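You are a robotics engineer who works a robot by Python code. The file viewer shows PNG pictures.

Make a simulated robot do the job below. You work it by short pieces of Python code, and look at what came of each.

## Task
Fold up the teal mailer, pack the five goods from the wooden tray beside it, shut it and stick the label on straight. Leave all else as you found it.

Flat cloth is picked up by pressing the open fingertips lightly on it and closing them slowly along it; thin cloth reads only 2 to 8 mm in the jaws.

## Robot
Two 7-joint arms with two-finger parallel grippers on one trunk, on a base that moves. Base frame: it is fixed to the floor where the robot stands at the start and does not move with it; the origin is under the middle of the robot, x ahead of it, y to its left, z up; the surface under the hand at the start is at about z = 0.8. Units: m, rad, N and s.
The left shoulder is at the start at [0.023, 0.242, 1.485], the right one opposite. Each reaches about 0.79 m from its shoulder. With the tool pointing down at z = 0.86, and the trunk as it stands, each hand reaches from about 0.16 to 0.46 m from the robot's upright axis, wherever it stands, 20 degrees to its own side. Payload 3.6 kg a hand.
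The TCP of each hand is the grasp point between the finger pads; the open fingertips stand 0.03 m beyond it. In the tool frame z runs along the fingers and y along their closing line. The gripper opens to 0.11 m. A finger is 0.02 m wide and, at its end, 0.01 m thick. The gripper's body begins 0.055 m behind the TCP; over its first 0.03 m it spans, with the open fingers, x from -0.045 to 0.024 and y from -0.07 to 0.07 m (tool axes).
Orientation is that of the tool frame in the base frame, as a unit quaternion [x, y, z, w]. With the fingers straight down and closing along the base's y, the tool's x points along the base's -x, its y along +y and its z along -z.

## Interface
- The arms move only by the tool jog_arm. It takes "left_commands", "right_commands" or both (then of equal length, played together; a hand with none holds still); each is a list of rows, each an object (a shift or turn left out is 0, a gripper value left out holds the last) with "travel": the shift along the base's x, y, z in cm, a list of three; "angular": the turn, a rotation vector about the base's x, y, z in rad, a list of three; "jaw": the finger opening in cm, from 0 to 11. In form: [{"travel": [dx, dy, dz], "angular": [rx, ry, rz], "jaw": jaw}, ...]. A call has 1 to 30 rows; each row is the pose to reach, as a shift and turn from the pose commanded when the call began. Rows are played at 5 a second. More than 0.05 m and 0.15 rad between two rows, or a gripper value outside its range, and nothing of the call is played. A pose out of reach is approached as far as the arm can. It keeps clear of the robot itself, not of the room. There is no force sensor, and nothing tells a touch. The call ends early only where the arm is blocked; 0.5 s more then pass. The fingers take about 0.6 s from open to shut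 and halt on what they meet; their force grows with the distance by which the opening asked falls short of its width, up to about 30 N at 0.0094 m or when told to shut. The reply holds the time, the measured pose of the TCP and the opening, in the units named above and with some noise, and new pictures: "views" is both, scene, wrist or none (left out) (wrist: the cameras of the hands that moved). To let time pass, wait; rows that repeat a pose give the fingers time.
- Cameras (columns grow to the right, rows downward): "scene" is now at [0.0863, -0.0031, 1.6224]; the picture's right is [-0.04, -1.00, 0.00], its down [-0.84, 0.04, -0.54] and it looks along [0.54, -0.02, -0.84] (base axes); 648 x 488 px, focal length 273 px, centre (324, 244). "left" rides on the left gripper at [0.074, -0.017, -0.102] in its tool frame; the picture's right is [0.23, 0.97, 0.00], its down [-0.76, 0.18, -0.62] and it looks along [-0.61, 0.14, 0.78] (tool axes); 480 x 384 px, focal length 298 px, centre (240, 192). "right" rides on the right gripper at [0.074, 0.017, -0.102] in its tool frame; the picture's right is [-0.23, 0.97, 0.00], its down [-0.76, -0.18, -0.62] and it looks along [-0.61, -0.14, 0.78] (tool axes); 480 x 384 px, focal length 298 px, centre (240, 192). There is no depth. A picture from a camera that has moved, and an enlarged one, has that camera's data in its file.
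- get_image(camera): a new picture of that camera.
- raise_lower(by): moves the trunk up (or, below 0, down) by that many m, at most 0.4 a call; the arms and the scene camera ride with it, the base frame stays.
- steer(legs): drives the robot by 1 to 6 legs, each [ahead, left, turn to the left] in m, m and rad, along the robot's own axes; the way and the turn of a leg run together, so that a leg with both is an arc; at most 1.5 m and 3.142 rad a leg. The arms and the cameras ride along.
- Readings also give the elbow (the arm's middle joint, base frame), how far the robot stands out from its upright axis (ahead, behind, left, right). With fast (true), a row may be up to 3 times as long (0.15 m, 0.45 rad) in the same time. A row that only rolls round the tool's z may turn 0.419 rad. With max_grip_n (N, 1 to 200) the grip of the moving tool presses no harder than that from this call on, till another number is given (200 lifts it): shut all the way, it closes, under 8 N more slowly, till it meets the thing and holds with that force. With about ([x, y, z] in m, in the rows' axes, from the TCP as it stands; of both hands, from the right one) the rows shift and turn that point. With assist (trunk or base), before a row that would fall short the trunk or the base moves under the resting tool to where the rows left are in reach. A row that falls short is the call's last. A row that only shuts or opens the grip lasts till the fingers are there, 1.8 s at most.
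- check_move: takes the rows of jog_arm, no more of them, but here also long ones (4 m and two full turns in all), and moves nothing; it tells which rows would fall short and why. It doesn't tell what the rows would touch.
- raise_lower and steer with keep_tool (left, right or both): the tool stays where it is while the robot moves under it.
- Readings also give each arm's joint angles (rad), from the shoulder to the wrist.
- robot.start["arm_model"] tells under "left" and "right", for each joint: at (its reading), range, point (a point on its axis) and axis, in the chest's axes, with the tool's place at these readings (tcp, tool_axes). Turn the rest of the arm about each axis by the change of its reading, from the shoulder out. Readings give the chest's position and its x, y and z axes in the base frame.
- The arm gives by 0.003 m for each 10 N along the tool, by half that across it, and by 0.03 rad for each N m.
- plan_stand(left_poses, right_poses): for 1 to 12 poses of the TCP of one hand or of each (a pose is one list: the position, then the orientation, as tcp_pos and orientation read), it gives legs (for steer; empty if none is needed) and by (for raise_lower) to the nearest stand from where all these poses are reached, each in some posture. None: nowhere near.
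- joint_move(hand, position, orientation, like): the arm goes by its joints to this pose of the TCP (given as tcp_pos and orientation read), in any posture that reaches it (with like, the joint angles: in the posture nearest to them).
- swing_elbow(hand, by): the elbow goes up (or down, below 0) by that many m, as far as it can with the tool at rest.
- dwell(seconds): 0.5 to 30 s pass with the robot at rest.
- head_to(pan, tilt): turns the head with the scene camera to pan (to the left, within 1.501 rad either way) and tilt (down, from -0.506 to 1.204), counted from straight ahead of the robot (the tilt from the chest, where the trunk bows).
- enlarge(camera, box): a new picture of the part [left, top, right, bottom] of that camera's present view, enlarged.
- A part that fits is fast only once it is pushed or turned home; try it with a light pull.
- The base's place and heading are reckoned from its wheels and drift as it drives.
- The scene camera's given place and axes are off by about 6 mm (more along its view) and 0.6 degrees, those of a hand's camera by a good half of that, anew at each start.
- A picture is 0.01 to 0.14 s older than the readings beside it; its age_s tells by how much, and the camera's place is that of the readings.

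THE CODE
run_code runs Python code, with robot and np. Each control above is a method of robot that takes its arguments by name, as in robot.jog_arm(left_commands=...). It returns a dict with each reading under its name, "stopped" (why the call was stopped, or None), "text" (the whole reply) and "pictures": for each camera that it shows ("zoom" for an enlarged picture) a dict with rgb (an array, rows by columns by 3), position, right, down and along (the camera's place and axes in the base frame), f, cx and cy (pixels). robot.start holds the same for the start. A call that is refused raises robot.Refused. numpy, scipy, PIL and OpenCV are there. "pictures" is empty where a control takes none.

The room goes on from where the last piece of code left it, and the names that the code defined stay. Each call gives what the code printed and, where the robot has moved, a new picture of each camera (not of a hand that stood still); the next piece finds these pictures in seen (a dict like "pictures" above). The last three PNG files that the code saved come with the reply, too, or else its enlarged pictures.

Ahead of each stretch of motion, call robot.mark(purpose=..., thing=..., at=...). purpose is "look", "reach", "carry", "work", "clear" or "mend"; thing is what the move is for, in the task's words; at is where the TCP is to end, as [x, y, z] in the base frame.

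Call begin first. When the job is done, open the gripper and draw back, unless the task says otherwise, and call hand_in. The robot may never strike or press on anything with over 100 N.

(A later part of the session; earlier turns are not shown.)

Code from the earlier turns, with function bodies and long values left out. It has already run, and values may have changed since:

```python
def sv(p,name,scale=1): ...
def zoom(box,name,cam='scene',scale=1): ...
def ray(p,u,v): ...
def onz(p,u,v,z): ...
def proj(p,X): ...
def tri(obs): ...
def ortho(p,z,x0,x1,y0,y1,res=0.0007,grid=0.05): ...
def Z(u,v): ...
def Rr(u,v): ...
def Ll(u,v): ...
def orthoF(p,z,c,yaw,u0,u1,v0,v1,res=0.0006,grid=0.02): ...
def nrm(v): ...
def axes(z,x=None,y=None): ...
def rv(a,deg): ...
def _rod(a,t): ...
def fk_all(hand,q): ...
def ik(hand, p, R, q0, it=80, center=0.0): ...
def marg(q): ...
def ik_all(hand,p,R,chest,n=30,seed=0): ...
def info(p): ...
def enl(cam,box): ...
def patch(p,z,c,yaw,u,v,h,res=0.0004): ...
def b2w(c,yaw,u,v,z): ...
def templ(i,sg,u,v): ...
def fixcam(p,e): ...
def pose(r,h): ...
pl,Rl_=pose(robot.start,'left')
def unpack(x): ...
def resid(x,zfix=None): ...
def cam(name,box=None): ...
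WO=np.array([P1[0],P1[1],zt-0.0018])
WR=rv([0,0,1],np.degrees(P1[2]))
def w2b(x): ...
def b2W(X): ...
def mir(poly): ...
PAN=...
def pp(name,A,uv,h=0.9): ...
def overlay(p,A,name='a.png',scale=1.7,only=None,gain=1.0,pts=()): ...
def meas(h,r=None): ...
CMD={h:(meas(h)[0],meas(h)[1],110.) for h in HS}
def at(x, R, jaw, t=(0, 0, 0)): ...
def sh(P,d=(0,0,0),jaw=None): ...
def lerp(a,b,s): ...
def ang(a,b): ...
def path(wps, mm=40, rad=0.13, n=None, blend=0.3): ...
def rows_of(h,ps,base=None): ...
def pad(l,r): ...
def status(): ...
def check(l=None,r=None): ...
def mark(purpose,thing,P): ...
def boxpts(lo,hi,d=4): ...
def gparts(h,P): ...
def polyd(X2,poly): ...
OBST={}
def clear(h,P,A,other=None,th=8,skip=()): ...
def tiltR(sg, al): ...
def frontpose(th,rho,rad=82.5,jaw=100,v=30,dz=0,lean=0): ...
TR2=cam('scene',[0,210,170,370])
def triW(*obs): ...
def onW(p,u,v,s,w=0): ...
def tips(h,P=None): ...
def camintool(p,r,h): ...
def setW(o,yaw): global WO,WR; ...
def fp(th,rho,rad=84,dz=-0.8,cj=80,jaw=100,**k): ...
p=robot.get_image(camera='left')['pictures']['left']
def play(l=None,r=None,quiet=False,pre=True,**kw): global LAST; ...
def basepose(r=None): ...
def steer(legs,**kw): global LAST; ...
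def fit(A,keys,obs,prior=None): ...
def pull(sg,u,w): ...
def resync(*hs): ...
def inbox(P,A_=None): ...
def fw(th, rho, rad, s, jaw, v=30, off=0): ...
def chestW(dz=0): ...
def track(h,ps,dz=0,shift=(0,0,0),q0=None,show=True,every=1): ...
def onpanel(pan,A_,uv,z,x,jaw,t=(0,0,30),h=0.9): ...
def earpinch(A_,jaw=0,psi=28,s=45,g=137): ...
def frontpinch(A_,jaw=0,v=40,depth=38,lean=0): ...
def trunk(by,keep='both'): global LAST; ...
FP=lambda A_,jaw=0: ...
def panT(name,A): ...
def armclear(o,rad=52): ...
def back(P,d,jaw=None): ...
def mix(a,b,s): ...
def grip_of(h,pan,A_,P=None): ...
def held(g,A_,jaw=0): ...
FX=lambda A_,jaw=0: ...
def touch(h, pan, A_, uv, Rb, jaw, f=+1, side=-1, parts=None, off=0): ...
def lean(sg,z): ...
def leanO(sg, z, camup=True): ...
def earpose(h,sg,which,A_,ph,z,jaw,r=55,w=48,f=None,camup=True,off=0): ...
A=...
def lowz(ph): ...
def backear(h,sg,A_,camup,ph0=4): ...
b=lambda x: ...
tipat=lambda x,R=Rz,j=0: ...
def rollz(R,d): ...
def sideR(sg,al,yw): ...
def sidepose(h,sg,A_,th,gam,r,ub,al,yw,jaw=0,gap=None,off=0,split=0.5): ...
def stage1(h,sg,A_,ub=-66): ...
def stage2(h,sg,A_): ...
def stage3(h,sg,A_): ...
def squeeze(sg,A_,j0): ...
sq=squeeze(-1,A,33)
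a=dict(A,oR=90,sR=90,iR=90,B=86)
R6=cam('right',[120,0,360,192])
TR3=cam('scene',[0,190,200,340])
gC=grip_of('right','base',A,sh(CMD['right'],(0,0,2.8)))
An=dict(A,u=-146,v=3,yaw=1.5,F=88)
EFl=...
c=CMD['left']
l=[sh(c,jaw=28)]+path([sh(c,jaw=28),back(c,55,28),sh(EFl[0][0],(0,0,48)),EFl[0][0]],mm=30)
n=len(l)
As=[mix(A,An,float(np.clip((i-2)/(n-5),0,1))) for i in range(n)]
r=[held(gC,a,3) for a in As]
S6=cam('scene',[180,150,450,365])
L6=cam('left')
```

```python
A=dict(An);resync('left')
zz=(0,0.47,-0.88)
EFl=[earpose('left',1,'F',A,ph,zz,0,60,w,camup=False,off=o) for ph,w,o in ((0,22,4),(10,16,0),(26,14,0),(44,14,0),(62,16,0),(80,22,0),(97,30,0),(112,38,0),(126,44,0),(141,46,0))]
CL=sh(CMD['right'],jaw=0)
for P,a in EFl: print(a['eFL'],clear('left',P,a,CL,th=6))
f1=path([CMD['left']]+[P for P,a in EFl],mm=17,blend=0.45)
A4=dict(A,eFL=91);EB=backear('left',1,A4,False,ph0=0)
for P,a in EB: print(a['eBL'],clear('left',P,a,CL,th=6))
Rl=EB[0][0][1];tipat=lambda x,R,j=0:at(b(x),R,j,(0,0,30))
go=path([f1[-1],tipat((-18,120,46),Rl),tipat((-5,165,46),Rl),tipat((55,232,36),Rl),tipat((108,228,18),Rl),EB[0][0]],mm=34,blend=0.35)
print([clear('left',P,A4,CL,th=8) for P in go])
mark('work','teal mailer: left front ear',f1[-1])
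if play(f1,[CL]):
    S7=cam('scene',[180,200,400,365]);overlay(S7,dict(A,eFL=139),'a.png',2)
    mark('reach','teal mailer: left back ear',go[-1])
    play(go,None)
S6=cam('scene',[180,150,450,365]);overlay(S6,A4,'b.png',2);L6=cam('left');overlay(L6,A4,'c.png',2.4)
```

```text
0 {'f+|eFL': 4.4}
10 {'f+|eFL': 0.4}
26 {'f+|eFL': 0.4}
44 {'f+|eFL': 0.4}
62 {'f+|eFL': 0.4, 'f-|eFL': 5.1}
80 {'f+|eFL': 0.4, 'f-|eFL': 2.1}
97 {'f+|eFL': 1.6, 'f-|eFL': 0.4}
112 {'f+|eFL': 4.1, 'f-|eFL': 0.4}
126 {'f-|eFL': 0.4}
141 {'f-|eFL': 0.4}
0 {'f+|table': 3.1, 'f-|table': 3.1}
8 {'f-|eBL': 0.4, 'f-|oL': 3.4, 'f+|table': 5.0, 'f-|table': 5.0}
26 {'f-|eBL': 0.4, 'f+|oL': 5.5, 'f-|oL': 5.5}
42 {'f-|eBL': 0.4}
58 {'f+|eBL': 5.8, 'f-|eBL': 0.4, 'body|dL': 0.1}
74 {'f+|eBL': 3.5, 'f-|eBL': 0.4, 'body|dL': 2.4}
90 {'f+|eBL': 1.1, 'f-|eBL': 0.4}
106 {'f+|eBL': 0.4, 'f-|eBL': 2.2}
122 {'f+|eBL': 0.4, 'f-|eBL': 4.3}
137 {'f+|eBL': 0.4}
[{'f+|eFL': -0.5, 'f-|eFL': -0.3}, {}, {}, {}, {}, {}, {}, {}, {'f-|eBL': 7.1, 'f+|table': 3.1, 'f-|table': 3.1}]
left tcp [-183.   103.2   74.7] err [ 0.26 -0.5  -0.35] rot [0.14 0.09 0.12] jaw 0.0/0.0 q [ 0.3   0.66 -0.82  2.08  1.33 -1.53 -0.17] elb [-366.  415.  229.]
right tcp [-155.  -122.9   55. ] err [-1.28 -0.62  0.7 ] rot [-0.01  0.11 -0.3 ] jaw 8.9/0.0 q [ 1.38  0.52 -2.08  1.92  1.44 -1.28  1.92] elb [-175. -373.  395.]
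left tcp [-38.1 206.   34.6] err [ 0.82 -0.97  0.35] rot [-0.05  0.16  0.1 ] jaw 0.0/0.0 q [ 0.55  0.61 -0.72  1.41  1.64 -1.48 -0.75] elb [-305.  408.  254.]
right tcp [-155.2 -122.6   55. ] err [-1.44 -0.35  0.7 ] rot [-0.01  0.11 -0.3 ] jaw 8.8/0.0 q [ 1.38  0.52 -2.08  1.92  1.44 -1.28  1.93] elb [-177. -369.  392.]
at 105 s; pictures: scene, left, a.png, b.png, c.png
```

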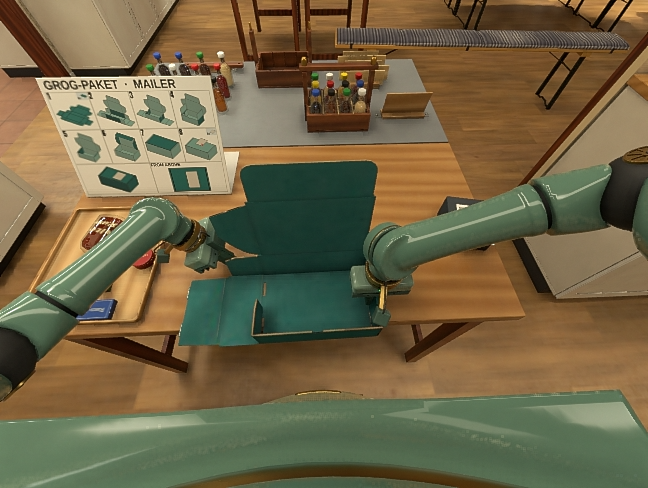

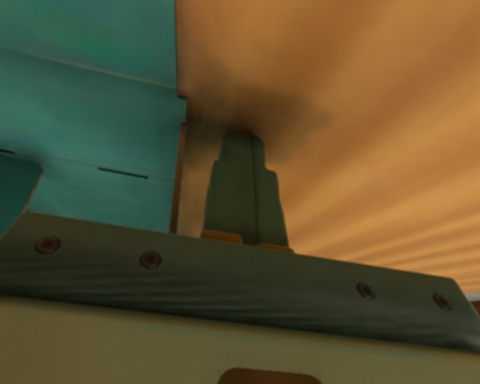

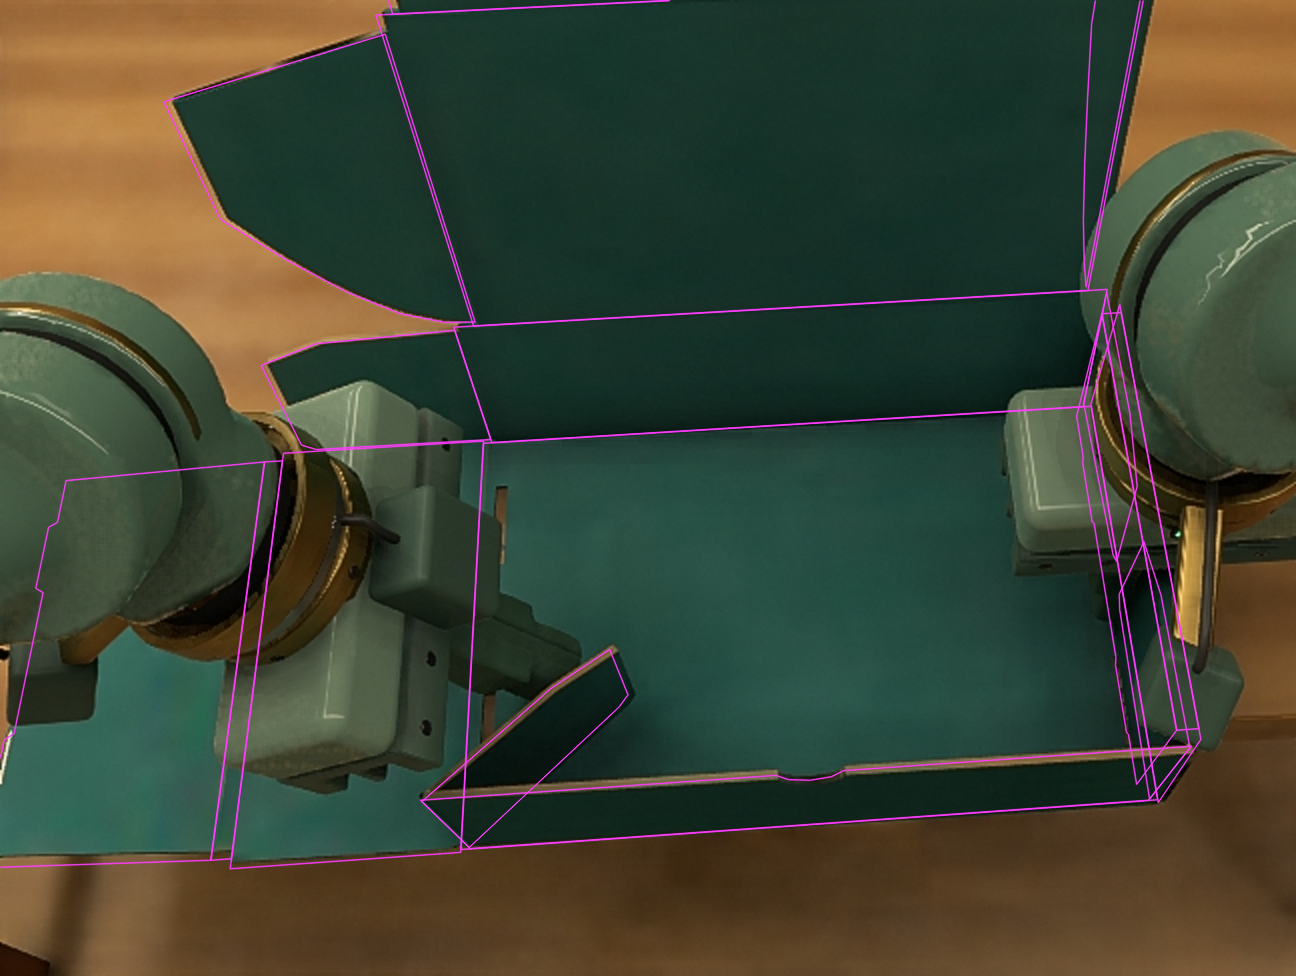

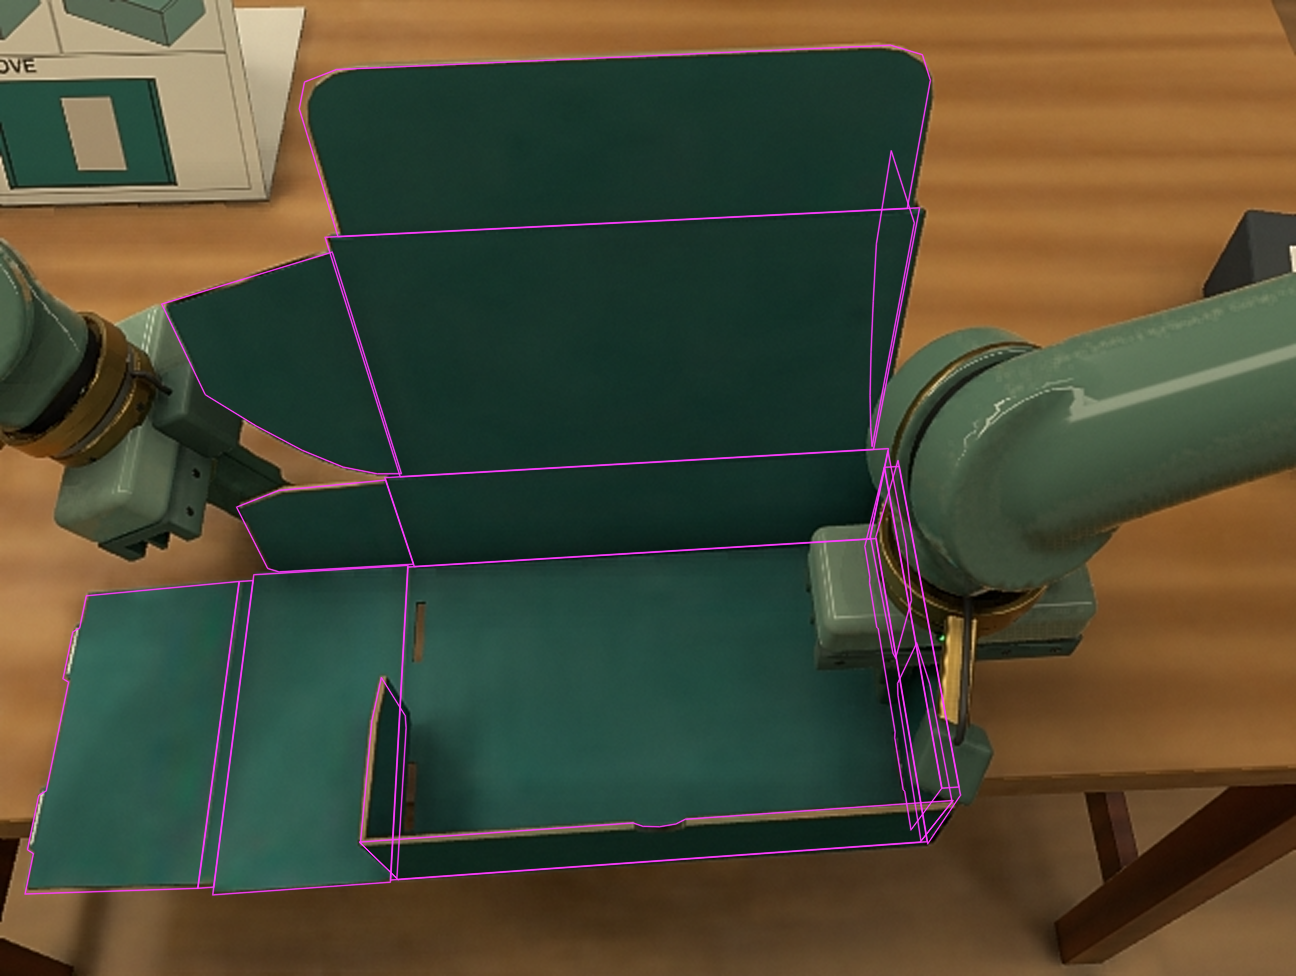

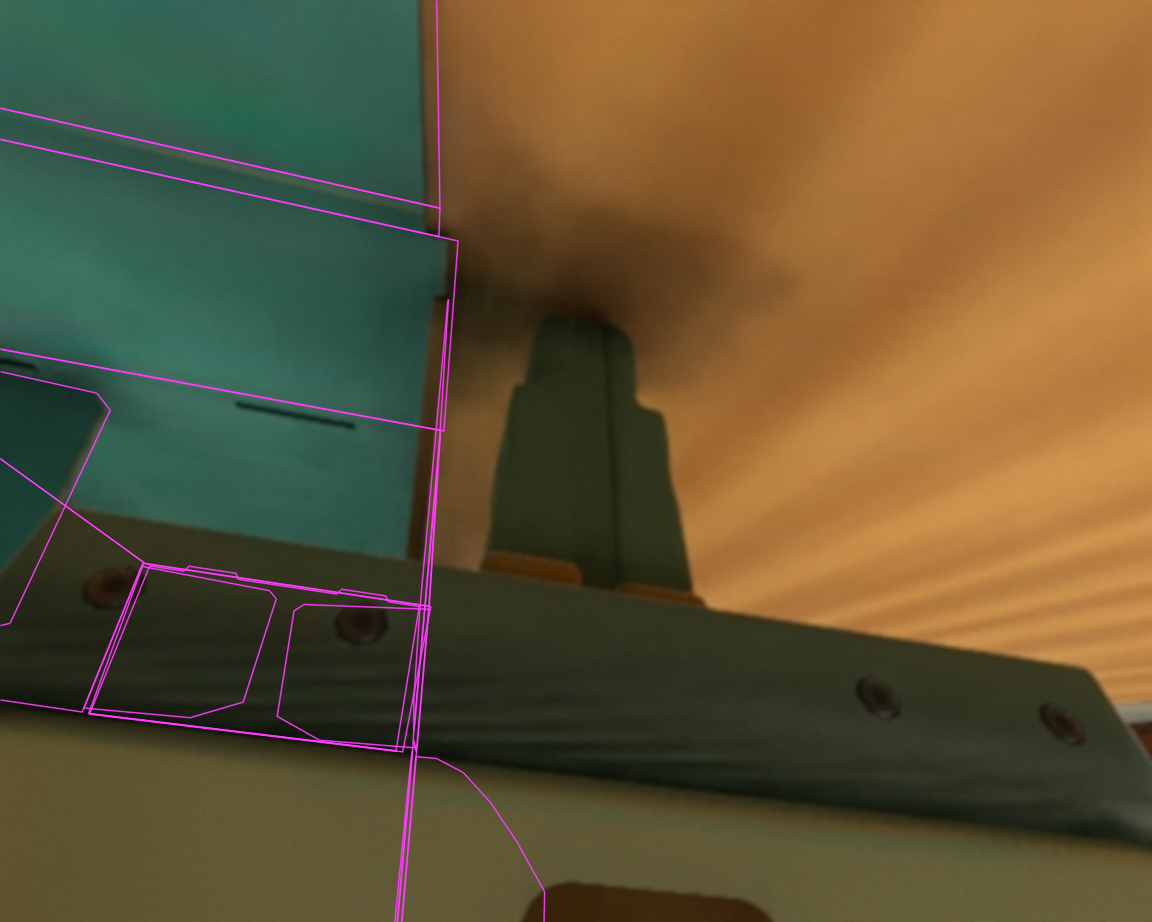

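```python
status()
print(A)
import inspect
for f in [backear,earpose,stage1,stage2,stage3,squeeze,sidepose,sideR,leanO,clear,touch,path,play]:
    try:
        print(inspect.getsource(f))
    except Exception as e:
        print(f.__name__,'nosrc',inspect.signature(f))
p=cam('scene'); sv(p,'s0',2)
pl=cam('left'); sv(pl,'l0',2)
```

```text
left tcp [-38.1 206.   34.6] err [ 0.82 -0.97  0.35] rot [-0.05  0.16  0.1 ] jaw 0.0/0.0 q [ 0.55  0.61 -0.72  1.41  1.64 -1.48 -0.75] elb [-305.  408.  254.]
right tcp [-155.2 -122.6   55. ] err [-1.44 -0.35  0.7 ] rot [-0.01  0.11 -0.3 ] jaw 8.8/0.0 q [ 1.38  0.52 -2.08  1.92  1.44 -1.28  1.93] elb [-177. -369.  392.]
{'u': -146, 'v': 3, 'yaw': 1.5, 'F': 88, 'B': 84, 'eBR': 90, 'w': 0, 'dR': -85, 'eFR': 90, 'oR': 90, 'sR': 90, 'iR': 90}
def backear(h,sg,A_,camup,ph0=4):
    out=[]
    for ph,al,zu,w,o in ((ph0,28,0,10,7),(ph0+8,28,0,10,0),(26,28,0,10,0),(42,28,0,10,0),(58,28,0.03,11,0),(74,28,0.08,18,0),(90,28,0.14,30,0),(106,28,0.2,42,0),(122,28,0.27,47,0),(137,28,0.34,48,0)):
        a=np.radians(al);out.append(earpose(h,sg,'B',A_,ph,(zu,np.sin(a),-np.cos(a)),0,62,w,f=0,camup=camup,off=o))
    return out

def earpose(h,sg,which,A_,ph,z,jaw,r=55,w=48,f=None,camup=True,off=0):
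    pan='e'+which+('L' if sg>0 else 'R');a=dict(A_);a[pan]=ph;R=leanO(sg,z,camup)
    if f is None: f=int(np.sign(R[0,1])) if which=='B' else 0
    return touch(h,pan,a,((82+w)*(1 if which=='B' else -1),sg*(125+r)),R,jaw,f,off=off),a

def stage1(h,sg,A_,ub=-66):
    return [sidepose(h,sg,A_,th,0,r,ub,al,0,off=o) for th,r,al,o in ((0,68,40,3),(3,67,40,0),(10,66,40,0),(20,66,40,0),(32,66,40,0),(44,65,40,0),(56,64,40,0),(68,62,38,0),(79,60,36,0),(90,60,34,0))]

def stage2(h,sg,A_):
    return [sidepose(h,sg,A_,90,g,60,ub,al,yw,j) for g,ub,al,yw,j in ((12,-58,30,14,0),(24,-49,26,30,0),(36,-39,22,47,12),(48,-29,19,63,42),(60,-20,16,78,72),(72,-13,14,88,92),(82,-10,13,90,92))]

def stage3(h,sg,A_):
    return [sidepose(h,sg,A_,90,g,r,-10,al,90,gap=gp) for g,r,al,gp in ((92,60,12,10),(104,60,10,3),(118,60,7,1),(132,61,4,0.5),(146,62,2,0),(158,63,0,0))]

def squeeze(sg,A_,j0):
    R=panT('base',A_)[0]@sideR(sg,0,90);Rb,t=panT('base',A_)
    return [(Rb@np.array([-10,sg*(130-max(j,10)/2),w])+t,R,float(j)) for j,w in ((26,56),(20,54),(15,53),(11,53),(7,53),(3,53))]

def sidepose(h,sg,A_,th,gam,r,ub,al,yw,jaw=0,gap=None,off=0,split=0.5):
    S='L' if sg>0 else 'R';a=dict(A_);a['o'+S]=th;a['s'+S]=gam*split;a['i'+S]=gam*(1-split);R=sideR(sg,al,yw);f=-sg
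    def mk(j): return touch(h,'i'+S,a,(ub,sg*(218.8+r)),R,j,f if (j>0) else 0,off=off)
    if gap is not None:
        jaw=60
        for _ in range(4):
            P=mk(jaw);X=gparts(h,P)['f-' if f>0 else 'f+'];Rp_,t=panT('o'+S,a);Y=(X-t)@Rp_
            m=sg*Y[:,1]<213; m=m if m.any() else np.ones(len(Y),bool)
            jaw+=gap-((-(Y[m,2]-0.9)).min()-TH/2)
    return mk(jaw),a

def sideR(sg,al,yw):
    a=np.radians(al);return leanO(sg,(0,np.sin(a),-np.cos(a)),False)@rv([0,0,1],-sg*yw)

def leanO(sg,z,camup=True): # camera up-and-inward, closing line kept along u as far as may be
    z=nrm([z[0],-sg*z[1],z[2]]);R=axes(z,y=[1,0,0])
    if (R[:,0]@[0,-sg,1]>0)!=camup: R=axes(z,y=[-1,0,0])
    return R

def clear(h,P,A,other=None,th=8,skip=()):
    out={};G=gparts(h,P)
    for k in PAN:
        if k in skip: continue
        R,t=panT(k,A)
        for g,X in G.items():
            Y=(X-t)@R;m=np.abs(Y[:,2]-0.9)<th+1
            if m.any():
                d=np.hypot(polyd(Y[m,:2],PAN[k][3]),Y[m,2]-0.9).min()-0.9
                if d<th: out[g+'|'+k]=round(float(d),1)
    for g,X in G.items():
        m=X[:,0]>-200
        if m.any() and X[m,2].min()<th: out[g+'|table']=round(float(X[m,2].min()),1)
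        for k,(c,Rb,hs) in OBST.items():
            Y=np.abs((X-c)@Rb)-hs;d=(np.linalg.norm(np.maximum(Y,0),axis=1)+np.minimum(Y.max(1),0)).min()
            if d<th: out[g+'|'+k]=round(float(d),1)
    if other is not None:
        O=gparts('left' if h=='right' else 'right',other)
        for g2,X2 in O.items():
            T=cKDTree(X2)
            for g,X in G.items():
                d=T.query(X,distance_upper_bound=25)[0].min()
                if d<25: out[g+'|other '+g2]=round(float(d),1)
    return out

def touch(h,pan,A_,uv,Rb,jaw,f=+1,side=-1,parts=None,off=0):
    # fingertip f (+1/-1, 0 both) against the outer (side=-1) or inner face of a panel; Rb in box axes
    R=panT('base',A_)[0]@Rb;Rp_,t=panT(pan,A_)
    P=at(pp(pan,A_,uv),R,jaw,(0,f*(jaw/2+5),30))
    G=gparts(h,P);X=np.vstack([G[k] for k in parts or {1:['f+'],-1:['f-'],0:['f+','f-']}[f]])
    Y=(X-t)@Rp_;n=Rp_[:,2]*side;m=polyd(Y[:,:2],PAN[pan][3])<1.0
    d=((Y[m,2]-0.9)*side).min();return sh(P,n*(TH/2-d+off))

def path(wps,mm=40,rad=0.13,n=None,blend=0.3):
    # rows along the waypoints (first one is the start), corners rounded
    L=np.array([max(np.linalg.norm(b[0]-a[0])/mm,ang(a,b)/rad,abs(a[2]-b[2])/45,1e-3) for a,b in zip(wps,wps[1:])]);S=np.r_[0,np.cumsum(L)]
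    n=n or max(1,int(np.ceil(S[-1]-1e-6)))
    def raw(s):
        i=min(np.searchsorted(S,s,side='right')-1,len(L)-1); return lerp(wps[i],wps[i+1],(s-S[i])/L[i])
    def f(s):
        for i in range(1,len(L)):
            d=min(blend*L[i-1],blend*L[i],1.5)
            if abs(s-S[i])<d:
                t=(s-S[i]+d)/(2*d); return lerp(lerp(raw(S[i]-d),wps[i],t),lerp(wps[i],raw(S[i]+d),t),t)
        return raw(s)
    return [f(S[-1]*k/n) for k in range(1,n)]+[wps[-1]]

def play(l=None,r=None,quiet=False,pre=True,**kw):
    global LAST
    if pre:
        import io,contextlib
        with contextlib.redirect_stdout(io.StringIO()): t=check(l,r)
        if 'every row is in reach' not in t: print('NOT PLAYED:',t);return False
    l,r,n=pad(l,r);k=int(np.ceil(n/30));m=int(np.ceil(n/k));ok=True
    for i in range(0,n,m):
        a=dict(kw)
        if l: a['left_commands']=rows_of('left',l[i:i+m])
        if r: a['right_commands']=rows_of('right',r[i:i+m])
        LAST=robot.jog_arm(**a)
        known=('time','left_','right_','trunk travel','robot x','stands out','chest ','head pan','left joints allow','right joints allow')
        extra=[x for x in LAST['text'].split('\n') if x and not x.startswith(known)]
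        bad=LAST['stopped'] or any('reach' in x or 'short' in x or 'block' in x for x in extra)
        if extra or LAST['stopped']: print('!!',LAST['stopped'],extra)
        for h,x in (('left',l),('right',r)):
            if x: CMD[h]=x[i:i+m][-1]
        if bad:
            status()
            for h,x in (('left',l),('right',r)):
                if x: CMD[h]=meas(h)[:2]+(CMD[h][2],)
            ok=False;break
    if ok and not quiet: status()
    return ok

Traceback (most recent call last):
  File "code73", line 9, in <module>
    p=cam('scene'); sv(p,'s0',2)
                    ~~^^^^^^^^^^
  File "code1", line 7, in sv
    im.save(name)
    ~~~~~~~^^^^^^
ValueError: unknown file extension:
at 105 s; pictures: none, as the robot has not moved
```

```python
p=cam('scene'); sv(p,'s0.png',2)
pl=cam('left'); sv(pl,'l0.png',2)
print(PAN.keys())
for k,v in PAN.items(): print(k,v[:3],np.array(v[3]).round(1).tolist())
print(OBST)
```

```text
dict_keys(['base', 'F', 'B', 'lid', 'T', 'eBL', 'eFL', 'oL', 'sL', 'iL', 'dL', 'eBR', 'eFR', 'oR', 'sR', 'iR', 'dR'])
base (None, None, None) [[-82.0, -128.5], [82.0, -128.5], [82.0, 128.5], [-82.0, 128.5]]
F ('base', (-82, 0), (0, 1)) [[-82.0, 125.0], [-164.5, 125.0], [-164.5, 11.0], [-157.0, 7.0], [-154.0, 0.0], [-157.0, -7.0], [-164.5, -11.0], [-164.5, -125.0], [-82.0, -125.0]]
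B ('base', (82, 0), (0, -1)) [[82.0, 125.0], [164.5, 125.0], [164.5, -125.0], [82.0, -125.0]]
lid ('B', (164.5, 0), (0, -1)) [[164.5, 117.5], [324.0, 117.5], [324.0, -117.5], [164.5, -117.5]]
T ('lid', (324, 0), (0, -1)) [[324.0, 112.5], [385.0, 112.5], [396.0, 108.0], [400.5, 96.0], [400.5, -96.0], [396.0, -108.0], [385.0, -112.5], [324.0, -112.5]]
eBL ('B', (0, 125), (1, 0)) [[84.5, 125.0], [85.0, 197.0], [89.0, 202.0], [147.0, 202.0], [159.0, 178.0], [162.5, 125.0]]
eFL ('F', (0, 125), (1, 0)) [[-84.5, 125.0], [-85.0, 197.0], [-89.0, 202.0], [-147.0, 202.0], [-159.0, 178.0], [-162.5, 125.0]]
oL ('base', (0, 128.5), (1, 0)) [[-83.0, 128.5], [83.0, 128.5], [83.0, 211.4], [-83.0, 211.4]]
sL ('oL', (0, 211.4), (1, 0)) [[-79.5, 211.4], [79.5, 211.4], [79.5, 218.8], [-79.5, 218.8]]
iL ('sL', (0, 218.8), (1, 0)) [[-79.5, 218.8], [79.5, 218.8], [76.5, 299.3], [58.0, 299.3], [56.0, 302.5], [30.0, 302.5], [28.0, 299.3], [-28.0, 299.3], [-30.0, 302.5], [-56.0, 302.5], [-58.0, 299.3], [-76.5, 299.3]]
dL ('lid', (0, 116.5), (1, 0)) [[167.0, 116.5], [168.0, 128.0], [175.0, 143.0], [190.0, 159.0], [210.0, 175.0], [234.0, 191.0], [292.0, 191.0], [316.0, 116.5]]
eBR ('B', (0, -125), (-1, 0)) [[84.5, -125.0], [85.0, -197.0], [89.0, -202.0], [147.0, -202.0], [159.0, -178.0], [162.5, -125.0]]
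eFR ('F', (0, -125), (-1, 0)) [[-84.5, -125.0], [-85.0, -197.0], [-89.0, -202.0], [-147.0, -202.0], [-159.0, -178.0], [-162.5, -125.0]]
oR ('base', (0, -128.5), (-1, 0)) [[-83.0, -128.5], [83.0, -128.5], [83.0, -211.4], [-83.0, -211.4]]
sR ('oR', (0, -211.4), (-1, 0)) [[-79.5, -211.4], [79.5, -211.4], [79.5, -218.8], [-79.5, -218.8]]
iR ('sR', (0, -218.8), (-1, 0)) [[-79.5, -218.8], [79.5, -218.8], [76.5, -299.3], [58.0, -299.3], [56.0, -302.5], [30.0, -302.5], [28.0, -299.3], [-28.0, -299.3], [-30.0, -302.5], [-56.0, -302.5], [-58.0, -299.3], [-76.5, -299.3]]
dR ('lid', (0, -116.5), (-1, 0)) [[167.0, -116.5], [168.0, -128.0], [175.0, -143.0], [190.0, -159.0], [210.0, -175.0], [234.0, -191.0], [292.0, -191.0], [316.0, -116.5]]
{'disp': (array([  41., -397.,   38.]), array([[ 0.9796,  0.2011,  0.    ],
       [-0.2011,  0.9796,  0.    ],
       [ 0.    ,  0.    ,  1.    ]]), array([54., 60., 38.])), 'label': (array([  14., -393.,   77.]), array([[ 0.9796,  0.2011,  0.    ],
       [-0.2011,  0.9796,  0.    ],
       [ 0.    ,  0.    ,  1.    ]]), array([58., 39.,  2.])), 'card': (array([300., 440., 150.]), array([[1., 0., 0.],
       [0., 1., 0.],
       [0., 0., 1.]]), array([ 95., 200., 150.])), 'tray': (array([ -8., 529.,   9.]), array([[1., 0., 0.],
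       [0., 1., 0.],
       [0., 0., 1.]]), array([168., 136.,   9.])), 'goods': (array([-10., 515.,  20.]), array([[1., 0., 0.],
       [0., 1., 0.],
       [0., 0., 1.]]), array([155., 105.,  20.]))}
at 105 s; pictures: s0.png, l0.png
```

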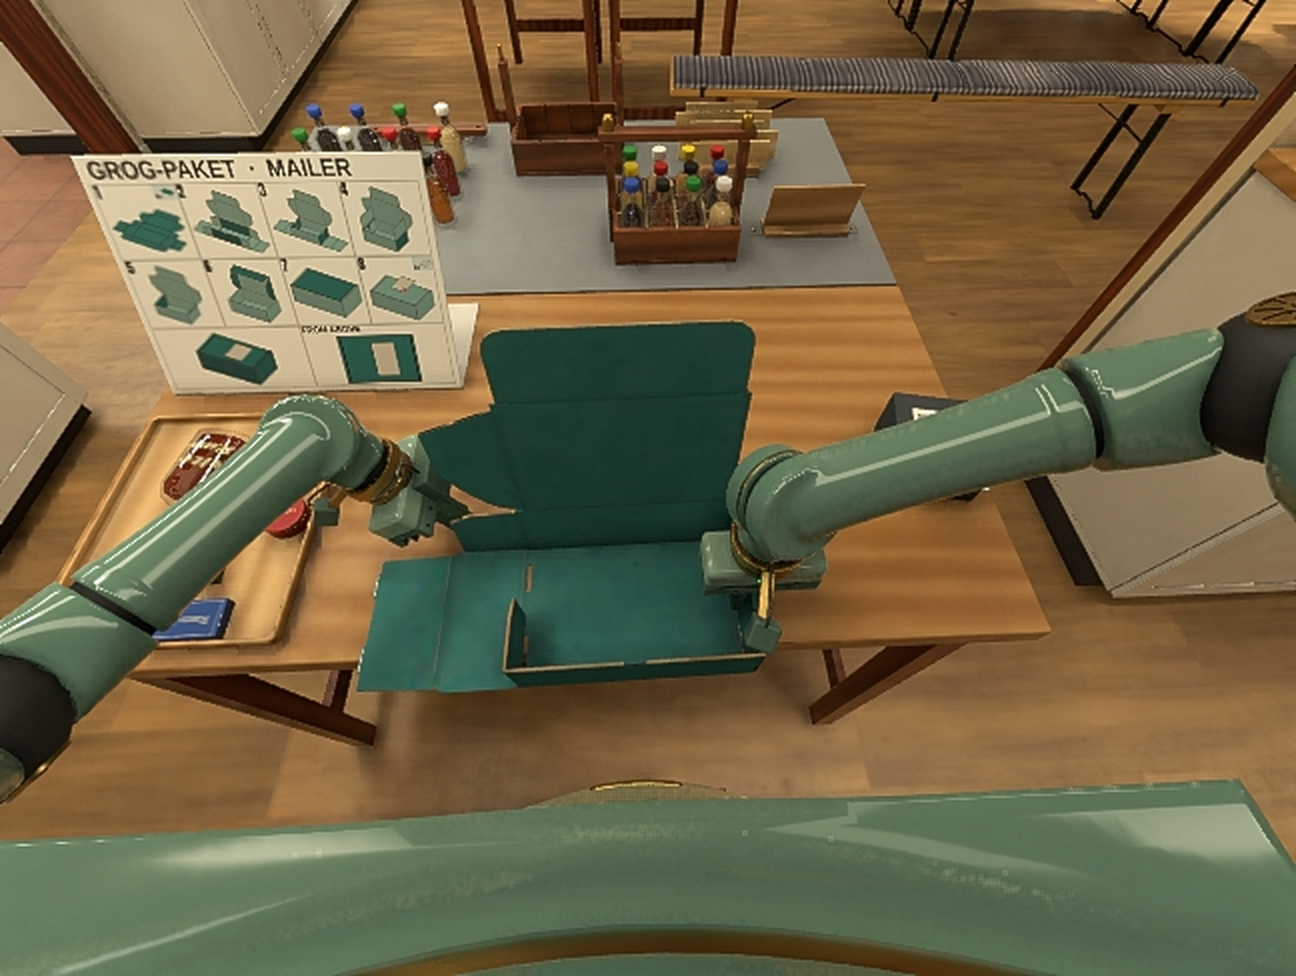

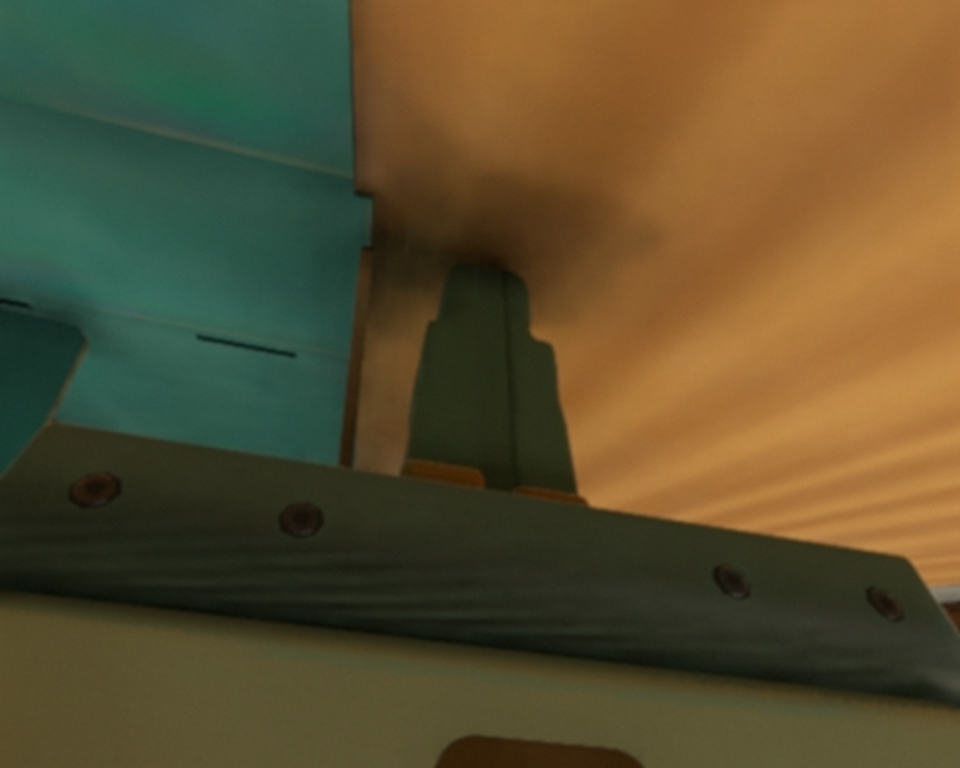

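```python
A=dict(A4)
def backear2(h,sg,A_,camup,tab):
    out=[]
    for ph,al,zu,w,o in tab:
        a=np.radians(al);out.append(earpose(h,sg,'B',A_,ph,(zu,np.sin(a),-np.cos(a)),0,62,w,f=0,camup=camup,off=o))
    return out
tab=((8,28,0,10,0),(26,29,0,10,0),(42,32,0.03,10,0),(58,35,0.08,11,0),(74,34,0.14,18,0),(90,31,0.18,30,0),(106,28,0.22,42,0),(122,28,0.28,47,0),(141,28,0.36,48,0))
EB2=backear2('left',1,A,False,tab)
for P,a in EB2: print(a['eBL'],P[0].round(1),clear('left',P,a,CMD['right']))
rows=path([CMD['left']]+[P for P,a in EB2],mm=15,blend=0.45);print(len(rows))
o=track('left',rows,every=3);print(armclear(o))
A5=dict(A,eBL=90)
S1=stage1('left',1,A5);S2=stage2('left',1,A5);S3=stage3('left',1,A5);SQ=squeeze(1,A5,33)
for P,a in S1+S2+S3: print(a['oL'],a['sL']+a['iL'],P[0].round(1),round(P[2],1),clear('left',P,a,CMD['right']))
```

```text
8 [-57.  208.7  36.1] {'f-|eBL': 0.4, 'f-|oL': 3.4, 'f+|table': 5.0, 'f-|table': 5.0}
26 [-79.7 207.7  38.3] {'f-|eBL': 0.4, 'f+|oL': 5.4, 'f-|oL': 5.4, 'f+|table': 7.2, 'f-|table': 7.2}
42 [-99.3 201.2  39.5] {'f+|eBL': 7.9, 'f-|eBL': 0.4, 'f+|oL': 6.9, 'f-|oL': 6.7}
58 [-115.   190.9   41. ] {'f+|eBL': 6.0, 'f-|eBL': 0.4}
74 [-126.5  174.6   49.3] {'f+|eBL': 3.8, 'f-|eBL': 0.4}
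90 [-131.8  154.4   62.5] {'f+|eBL': 1.3, 'f-|eBL': 0.4}
106 [-131.9  135.9   75.1] {'f+|eBL': 0.4, 'f-|eBL': 2.1}
122 [-129.   119.7   79.3] {'f+|eBL': 0.4, 'f-|eBL': 4.3}
141 [-120.2  101.6   78.7] {'f+|eBL': 0.4, 'f-|eBL': 6.4}
13
0 e0.0 [ 0.51  0.64 -0.72  1.48  1.63 -1.47 -0.72] elb [-315.  415.  255.] wr [-55. 298. 203.] d 482
3 e0.0 [ 0.38  0.73 -0.7   1.66  1.61 -1.35 -0.71] elb [-351.  438.  256.] wr [-102.  301.  201.] d 447
6 e0.0 [ 0.23  0.77 -0.67  1.86  1.42 -1.19 -0.63] elb [-385.  447.  252.] wr [-153.  280.  205.] d 405
9 e0.0 [ 0.26  0.72 -0.75  2.02  1.17 -1.3  -0.32] elb [-377.  434.  244.] wr [-173.  229.  235.] d 368
12 e0.0 [ 0.27  0.61 -0.8   2.05  0.91 -1.31 -0.17] elb [-374.  404.  223.] wr [-187.  184.  236.] d 362
['goods 134', 'goods 134', 'goods 133', 'goods 130', 'goods 128', 'goods 132', 'table 141', 'table 150', 'table 160', 'table 170', 'table 175', 'table 175', 'table 172']
0 0.0 [-220.   307.3  -17. ] 0.0 {'f+|iL': 2.6, 'f-|iL': 4.9}
3 0.0 [-220.   307.8   -1.8] 0.0 {'f+|iL': 0.4, 'f-|iL': 1.4}
10 0.0 [-220.   307.9   22.3] 0.0 {'f+|iL': 0.4, 'f-|iL': 1.2}
20 0.0 [-219.9  304.    54.9] 0.0 {'f+|iL': 0.4, 'f-|iL': 2.0}
32 0.0 [-219.6  291.3   91. ] 0.0 {'f+|iL': 0.4, 'f-|iL': 2.3}
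44 0.0 [-219.   269.9  122.3] 0.0 {'f+|iL': 0.4, 'f-|iL': 0.7}
56 0.0 [-218.3  244.6  145.5] 0.0 {'f+|iL': 0.4, 'f-|iL': 0.4}
68 0.0 [-217.6  215.3  161.7] 0.0 {'f+|iL': 0.4, 'f-|iL': 0.4}
79 0.0 [-216.8  186.2  170.7] 0.0 {'f+|iL': 0.4, 'f-|iL': 0.4}
90 0.0 [-216.   156.1  176.1] 0.0 {'f+|iL': 0.4, 'f-|iL': 0.4}
90 12.0 [-207.7  141.8  178. ] 0.0 {'f+|iL': 2.2, 'f-|iL': 0.4}
90 24.0 [-198.3  126.6  176.9] 0.0 {'f+|iL': 3.6, 'f-|iL': 0.4}
90 36.0 [-180.5  117.3  168.2] 12.0 {'f-|iL': 0.4}
90 48.0 [-166.2  118.3  155.1] 42.0 {'f-|iL': 0.4}
90 60.0 [-160.6  123.8  140.6] 72.0 {'f-|iL': 0.4}
90 72.0 [-160.5  127.   126.7] 92.0 {'f-|iL': 0.4}
90 82.0 [-159.2  123.6  117.2] 92.0 {'f-|iL': 0.4}
90 92.0 [-158.9  112.8  110. ] 73.4 {'f-|iL': 0.4}
90 104.0 [-158.8  108.6  100.1] 65.2 {'f+|oL': 3.4, 'f+|sL': 6.7, 'f-|iL': 0.4}
90 118.0 [-158.7  107.9   88.7] 59.1 {'f+|eFL': 6.0, 'f+|oL': 1.4, 'f+|sL': 5.1, 'f-|iL': 0.4}
90 132.0 [-158.8  109.    77.4] 52.3 {'f+|eFL': 5.5, 'f+|oL': 0.9, 'f+|sL': 3.6, 'f-|iL': 0.4}
90 146.0 [-158.9  112.2   66.7] 42.7 {'f+|eFL': 5.0, 'f+|oL': 0.4, 'f+|sL': 2.2, 'f-|iL': 0.4}
90 158.0 [-159.   116.2   59. ] 32.7 {'f+|eBL': 8.0, 'f+|eFL': 5.0, 'f+|oL': 0.4, 'f+|sL': 0.5, 'f+|iL': 7.7, 'f-|iL': 0.4}
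at 105 s; pictures: none, as the robot has not moved
```

```python
mark('work','mailer left back ear',EB2[-1][0])
ok=play(l=rows)
p=cam('scene',[200,200,400,350]); sv(p,'s0.png',1.5)
Re=EB2[-1][0][1];Rs=S1[0][0][1]
def Rmix(R0,R1,s): return lerp((np.zeros(3),R0,0),(np.zeros(3),R1,0),s)[1]
wp=[CMD['left'],tipat((17,135,52),Rmix(Re,Rs,0.1)),tipat((8,190,54),Rmix(Re,Rs,0.4)),tipat((-55,315,35),Rs)]
r2=path(wp,mm=35)
for P in r2: print(P[0].round(),clear('left',P,dict(A,eBL=95),CMD['right']))
o=track('left',r2,every=3);print(armclear(o))
```

```text
left tcp [-120.1  101.1   79. ] err [ 0.06 -0.51  0.35] rot [0.34 0.24 0.03] jaw 0.0/0.0 q [ 0.21  0.56 -0.72  2.05  0.92 -1.37 -0.21] elb [-386.  390.  215.]
right tcp [-155.  -123.1   55. ] err [-1.24 -0.81  0.7 ] rot [ 0.    0.   -0.53] jaw 8.8/0.0 q [ 1.37  0.52 -2.08  1.92  1.44 -1.28  1.93] elb [-176. -374.  389.]
[-133.  131.   78.] {'f+|eBL': -0.9, 'f-|eBL': -0.8}
[-143.  161.   77.] {}
[-147.  192.   78.] {}
[-156.  222.   76.] {}
[-169.  251.   72.] {}
[-183.  279.   67.] {}
[-196.  307.   63.] {}
[-210.  336.   58.] {}
0 e0.0 [ 0.17  0.67 -0.69  2.09  0.98 -1.28 -0.27] elb [-399.  422.  229.] wr [-196.  216.  235.] d 352
3 e0.0 [ 0.11  1.01 -0.63  2.04  1.43 -1.02 -0.65] elb [-415.  497.  302.] wr [-194.  325.  232.] d 364
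6 e0.0 [-0.08  1.2  -0.5   1.87  1.98 -0.98 -1.19] elb [-439.  528.  353.] wr [-208.  425.  211.] d 404
7 e0.0 [-0.19  1.18 -0.35  1.79  2.11 -1.12 -1.3 ] elb [-453.  527.  351.] wr [-213.  458.  203.] d 422
['table 171', 'table 170', 'goods 167', 'goods 147', 'goods 131', 'goods 119', 'goods 112', 'goods 106']
at 108 s; pictures: scene, left, s0.png
```

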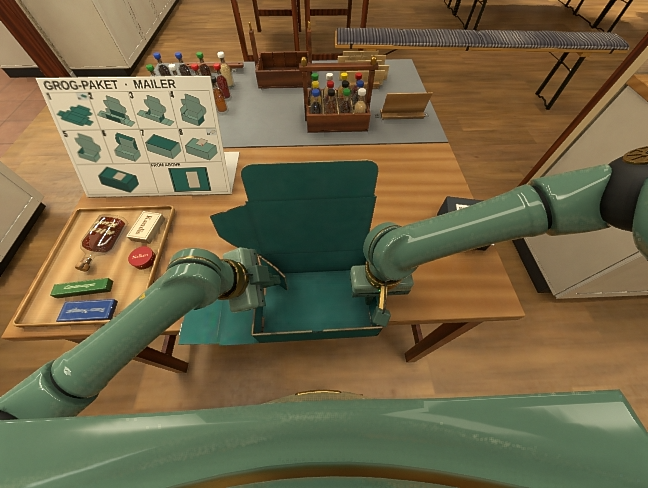

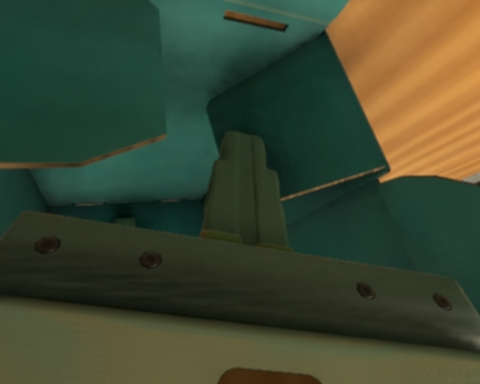

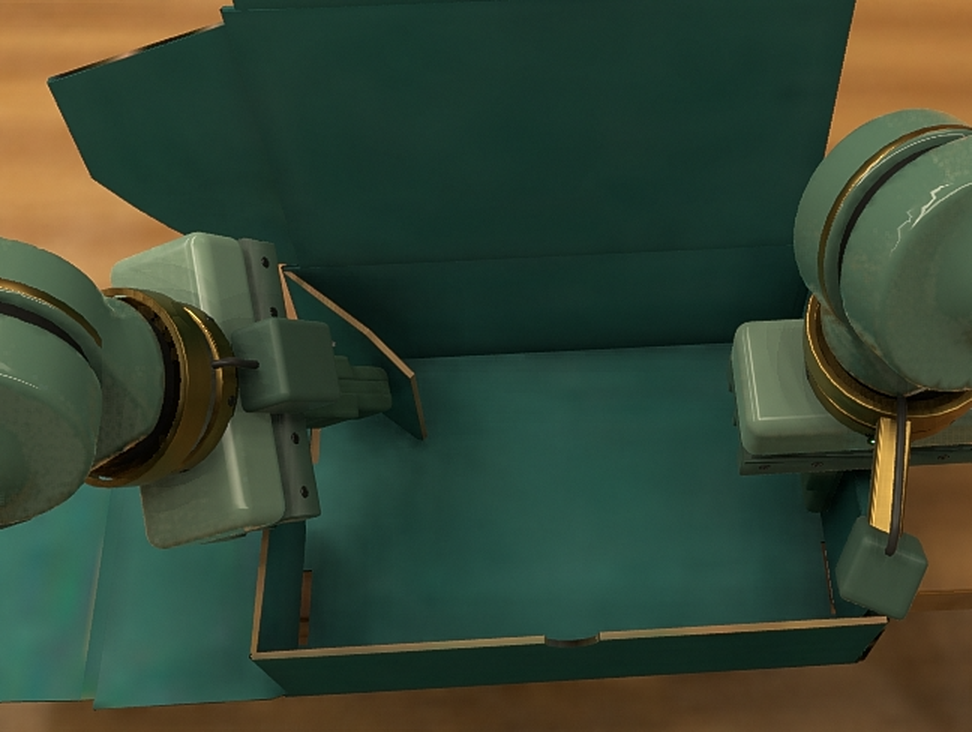

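```python
mark('reach','mailer left side wall',r2[-1])
ok=play(l=r2)
A=dict(A,eBL=91)
p=cam('scene',[160,200,400,380]); overlay(p,A,'s0.png',1.3,gain=1.3)
pl=cam('left'); overlay(pl,A,'l0.png',2,gain=1.2)
```

```text
left tcp [-210.8  334.8   58. ] err [-1.1  -0.91  0.02] rot [0.17 0.23 0.13] jaw 0.0/0.0 q [-0.15  1.22 -0.44  1.8   2.13 -1.05 -1.33] elb [-445.  534.  358.]
right tcp [-155.  -122.7   55. ] err [-1.32 -0.42  0.7 ] rot [ 0.    0.   -0.53] jaw 8.8/0.0 q [ 1.38  0.52 -2.08  1.92  1.44 -1.28  1.93] elb [-175. -372.  390.]
at 111 s; pictures: scene, left, s0.png, l0.png
```

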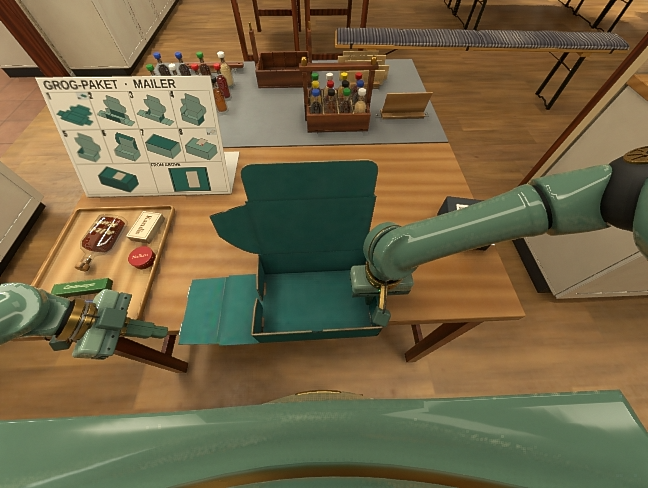

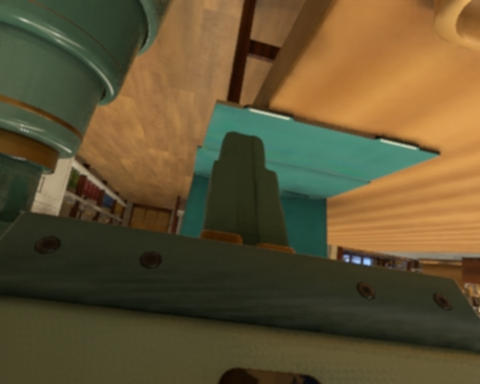

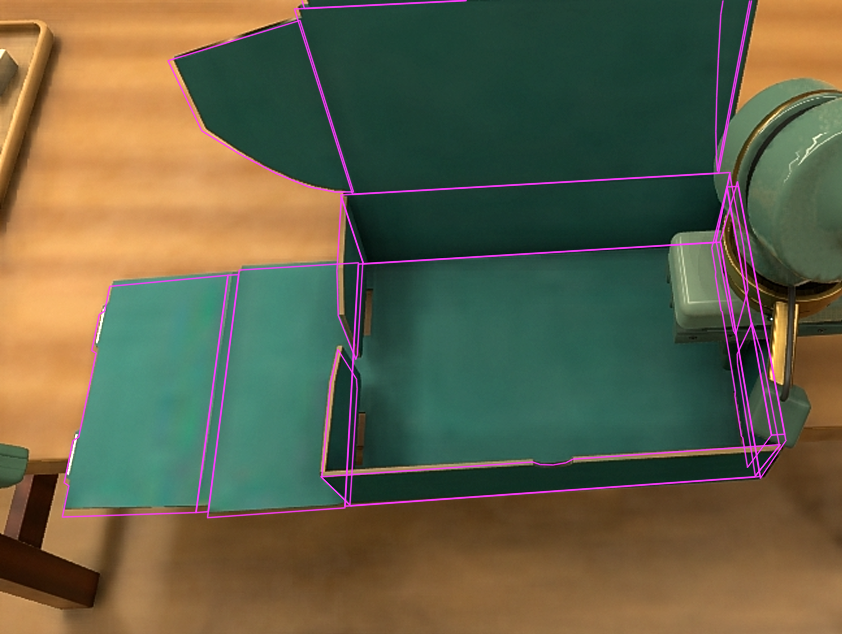

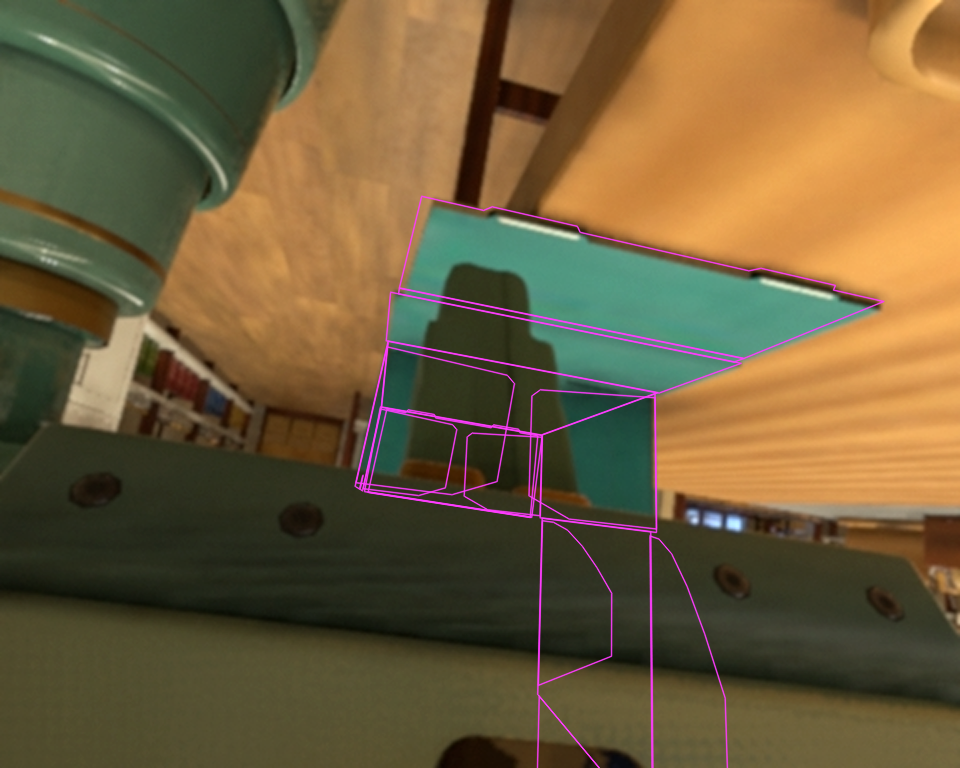

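```python
A=dict(A,u=-144.5,yaw=1.3)
S1=stage1('left',1,A);S2=stage2('left',1,A);S3=stage3('left',1,A);SQ=squeeze(1,A,33)
Rs=S1[0][0][1]
r0=path([CMD['left'],tipat((-67,318,-12),Rs),S1[0][0]],mm=25,blend=0.4)
for P in r0: print(P[0].round(),clear('left',P,A,CMD['right']))
r1=path([P for P,a in S1],mm=24,blend=.45)
r2=path([S1[-1][0]]+[P for P,a in S2],mm=20,rad=.14,blend=.45)
r3=path([S2[-1][0]]+[P for P,a in S3],mm=12,blend=.45)
print(len(r0),len(r1),len(r2),len(r3))
o=track('left',r0+r1+r2+r3+SQ,every=4);print(armclear(o))
check(r0+r1+r2+r3+SQ,None)
```

```text
[-214.  337.   36.] {}
[-218.  336.   15.] {'f+|iL': 5.1}
[-218.  324.   -2.] {'f+|iL': 6.1}
[-217.  308.  -17.] {'f+|iL': 2.6, 'f-|iL': 4.9}
4 12 12 6
0 e0.0 [-0.2   1.11 -0.34  1.73  2.08 -1.15 -1.33] elb [-458.  517.  331.] wr [-217.  459.  181.] d 434
4 e0.0 [-0.23  0.86 -0.21  1.7   1.9  -1.32 -1.24] elb [-479.  475.  274.] wr [-220.  430.  152.] d 441
8 e0.0 [-0.32  1.02 -0.09  2.02  1.94 -1.32 -0.98] elb [-481.  507.  318.] wr [-220.  410.  240.] d 370
12 e0.0 [-0.11  1.14 -0.3   2.29  1.81 -1.26 -0.59] elb [-442.  522.  339.] wr [-218.  341.  306.] d 303
16 e0.0 [ 0.36  0.97 -0.73  2.4   1.6  -1.49  0.07] elb [-370.  489.  303.] wr [-212.  249.  338.] d 273
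20 e0.0 [ 0.71  0.87 -1.06  2.33  1.58 -1.61  0.84] elb [-303.  464.  311.] wr [-190.  200.  346.] d 291
24 e0.0 [ 0.89  0.81 -1.27  2.2   1.56 -1.6   1.41] elb [-268.  449.  326.] wr [-164.  179.  330.] d 325
28 e0.0 [ 0.9   0.72 -1.37  2.09  1.48 -1.63  1.82] elb [-254.  427.  314.] wr [-158.  154.  297.] d 352
32 e0.0 [ 0.9   0.6  -1.47  1.96  1.43 -1.75  1.92] elb [-240.  394.  298.] wr [-157.  120.  259.] d 383
36 e0.0 [ 0.87  0.61 -1.47  1.93  1.4  -1.77  1.9 ] elb [-247.  396.  292.] wr [-157.  125.  243.] d 391
39 e0.0 [ 0.86  0.61 -1.46  1.93  1.4  -1.77  1.89] elb [-249.  398.  292.] wr [-157.  128.  243.] d 390
['goods 86', 'goods 68', 'goods 53', 'goods 40', 'goods 60', 'goods 81', 'goods 102', 'goods 123', 'goods 143', 'goods 162', 'goods 180', 'goods 197', 'goods 216', 'goods 233', 'goods 250', 'goods 264', 'goods 264', 'goods 256', 'goods 249', 'goods 244', 'goods 240', 'goods 238', 'goods 238', 'goods 238', 'goods 238', 'goods 238', 'goods 236', 'goods 228', 'goods 222', 'goods 216', 'goods 211', 'table 205', 'table 194', 'table 185', 'table 182', 'table 180', 'table 179', 'table 179', 'table 179', 'table 179']
check 40 rows: every row is in reach
at 111 s; pictures: scene
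```

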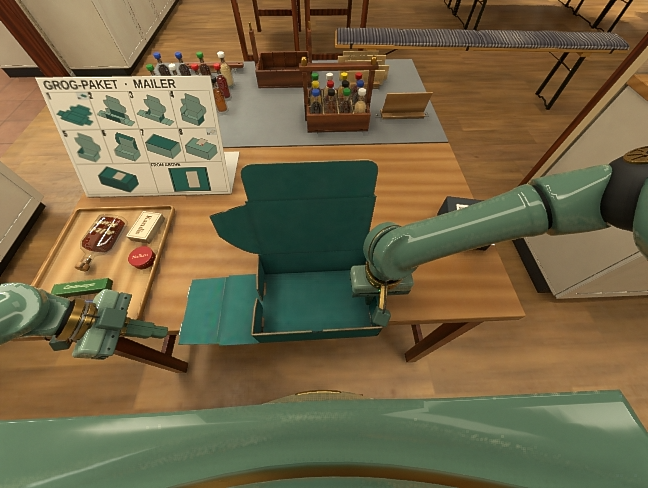

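```python
mark('work','mailer left side wall',S1[-1][0])
ok=play(l=r0+r1)
a=S1[-1][1]
p=cam('scene',[160,200,400,380]); overlay(p,a,'s0.png',1.3,gain=1.3)
pl=cam('left'); overlay(pl,a,'l0.png',2,gain=1.5)
```

```text
left tcp [-215.9  155.9  176.6] err [-1.9  -0.38  0.53] rot [ 0.32 -0.17  0.16] jaw 0.0/0.0 q [ 0.31  1.02 -0.7   2.41  1.6  -1.41 -0.13] elb [-383.  499.  314.]
right tcp [-155.2 -122.5   55. ] err [-1.47 -0.25  0.7 ] rot [-0.13  0.1  -0.3 ] jaw 8.8/0.0 q [ 1.38  0.52 -2.08  1.92  1.44 -1.28  1.93] elb [-175. -371.  392.]
at 114 s; pictures: scene, left, s0.png, l0.png
```

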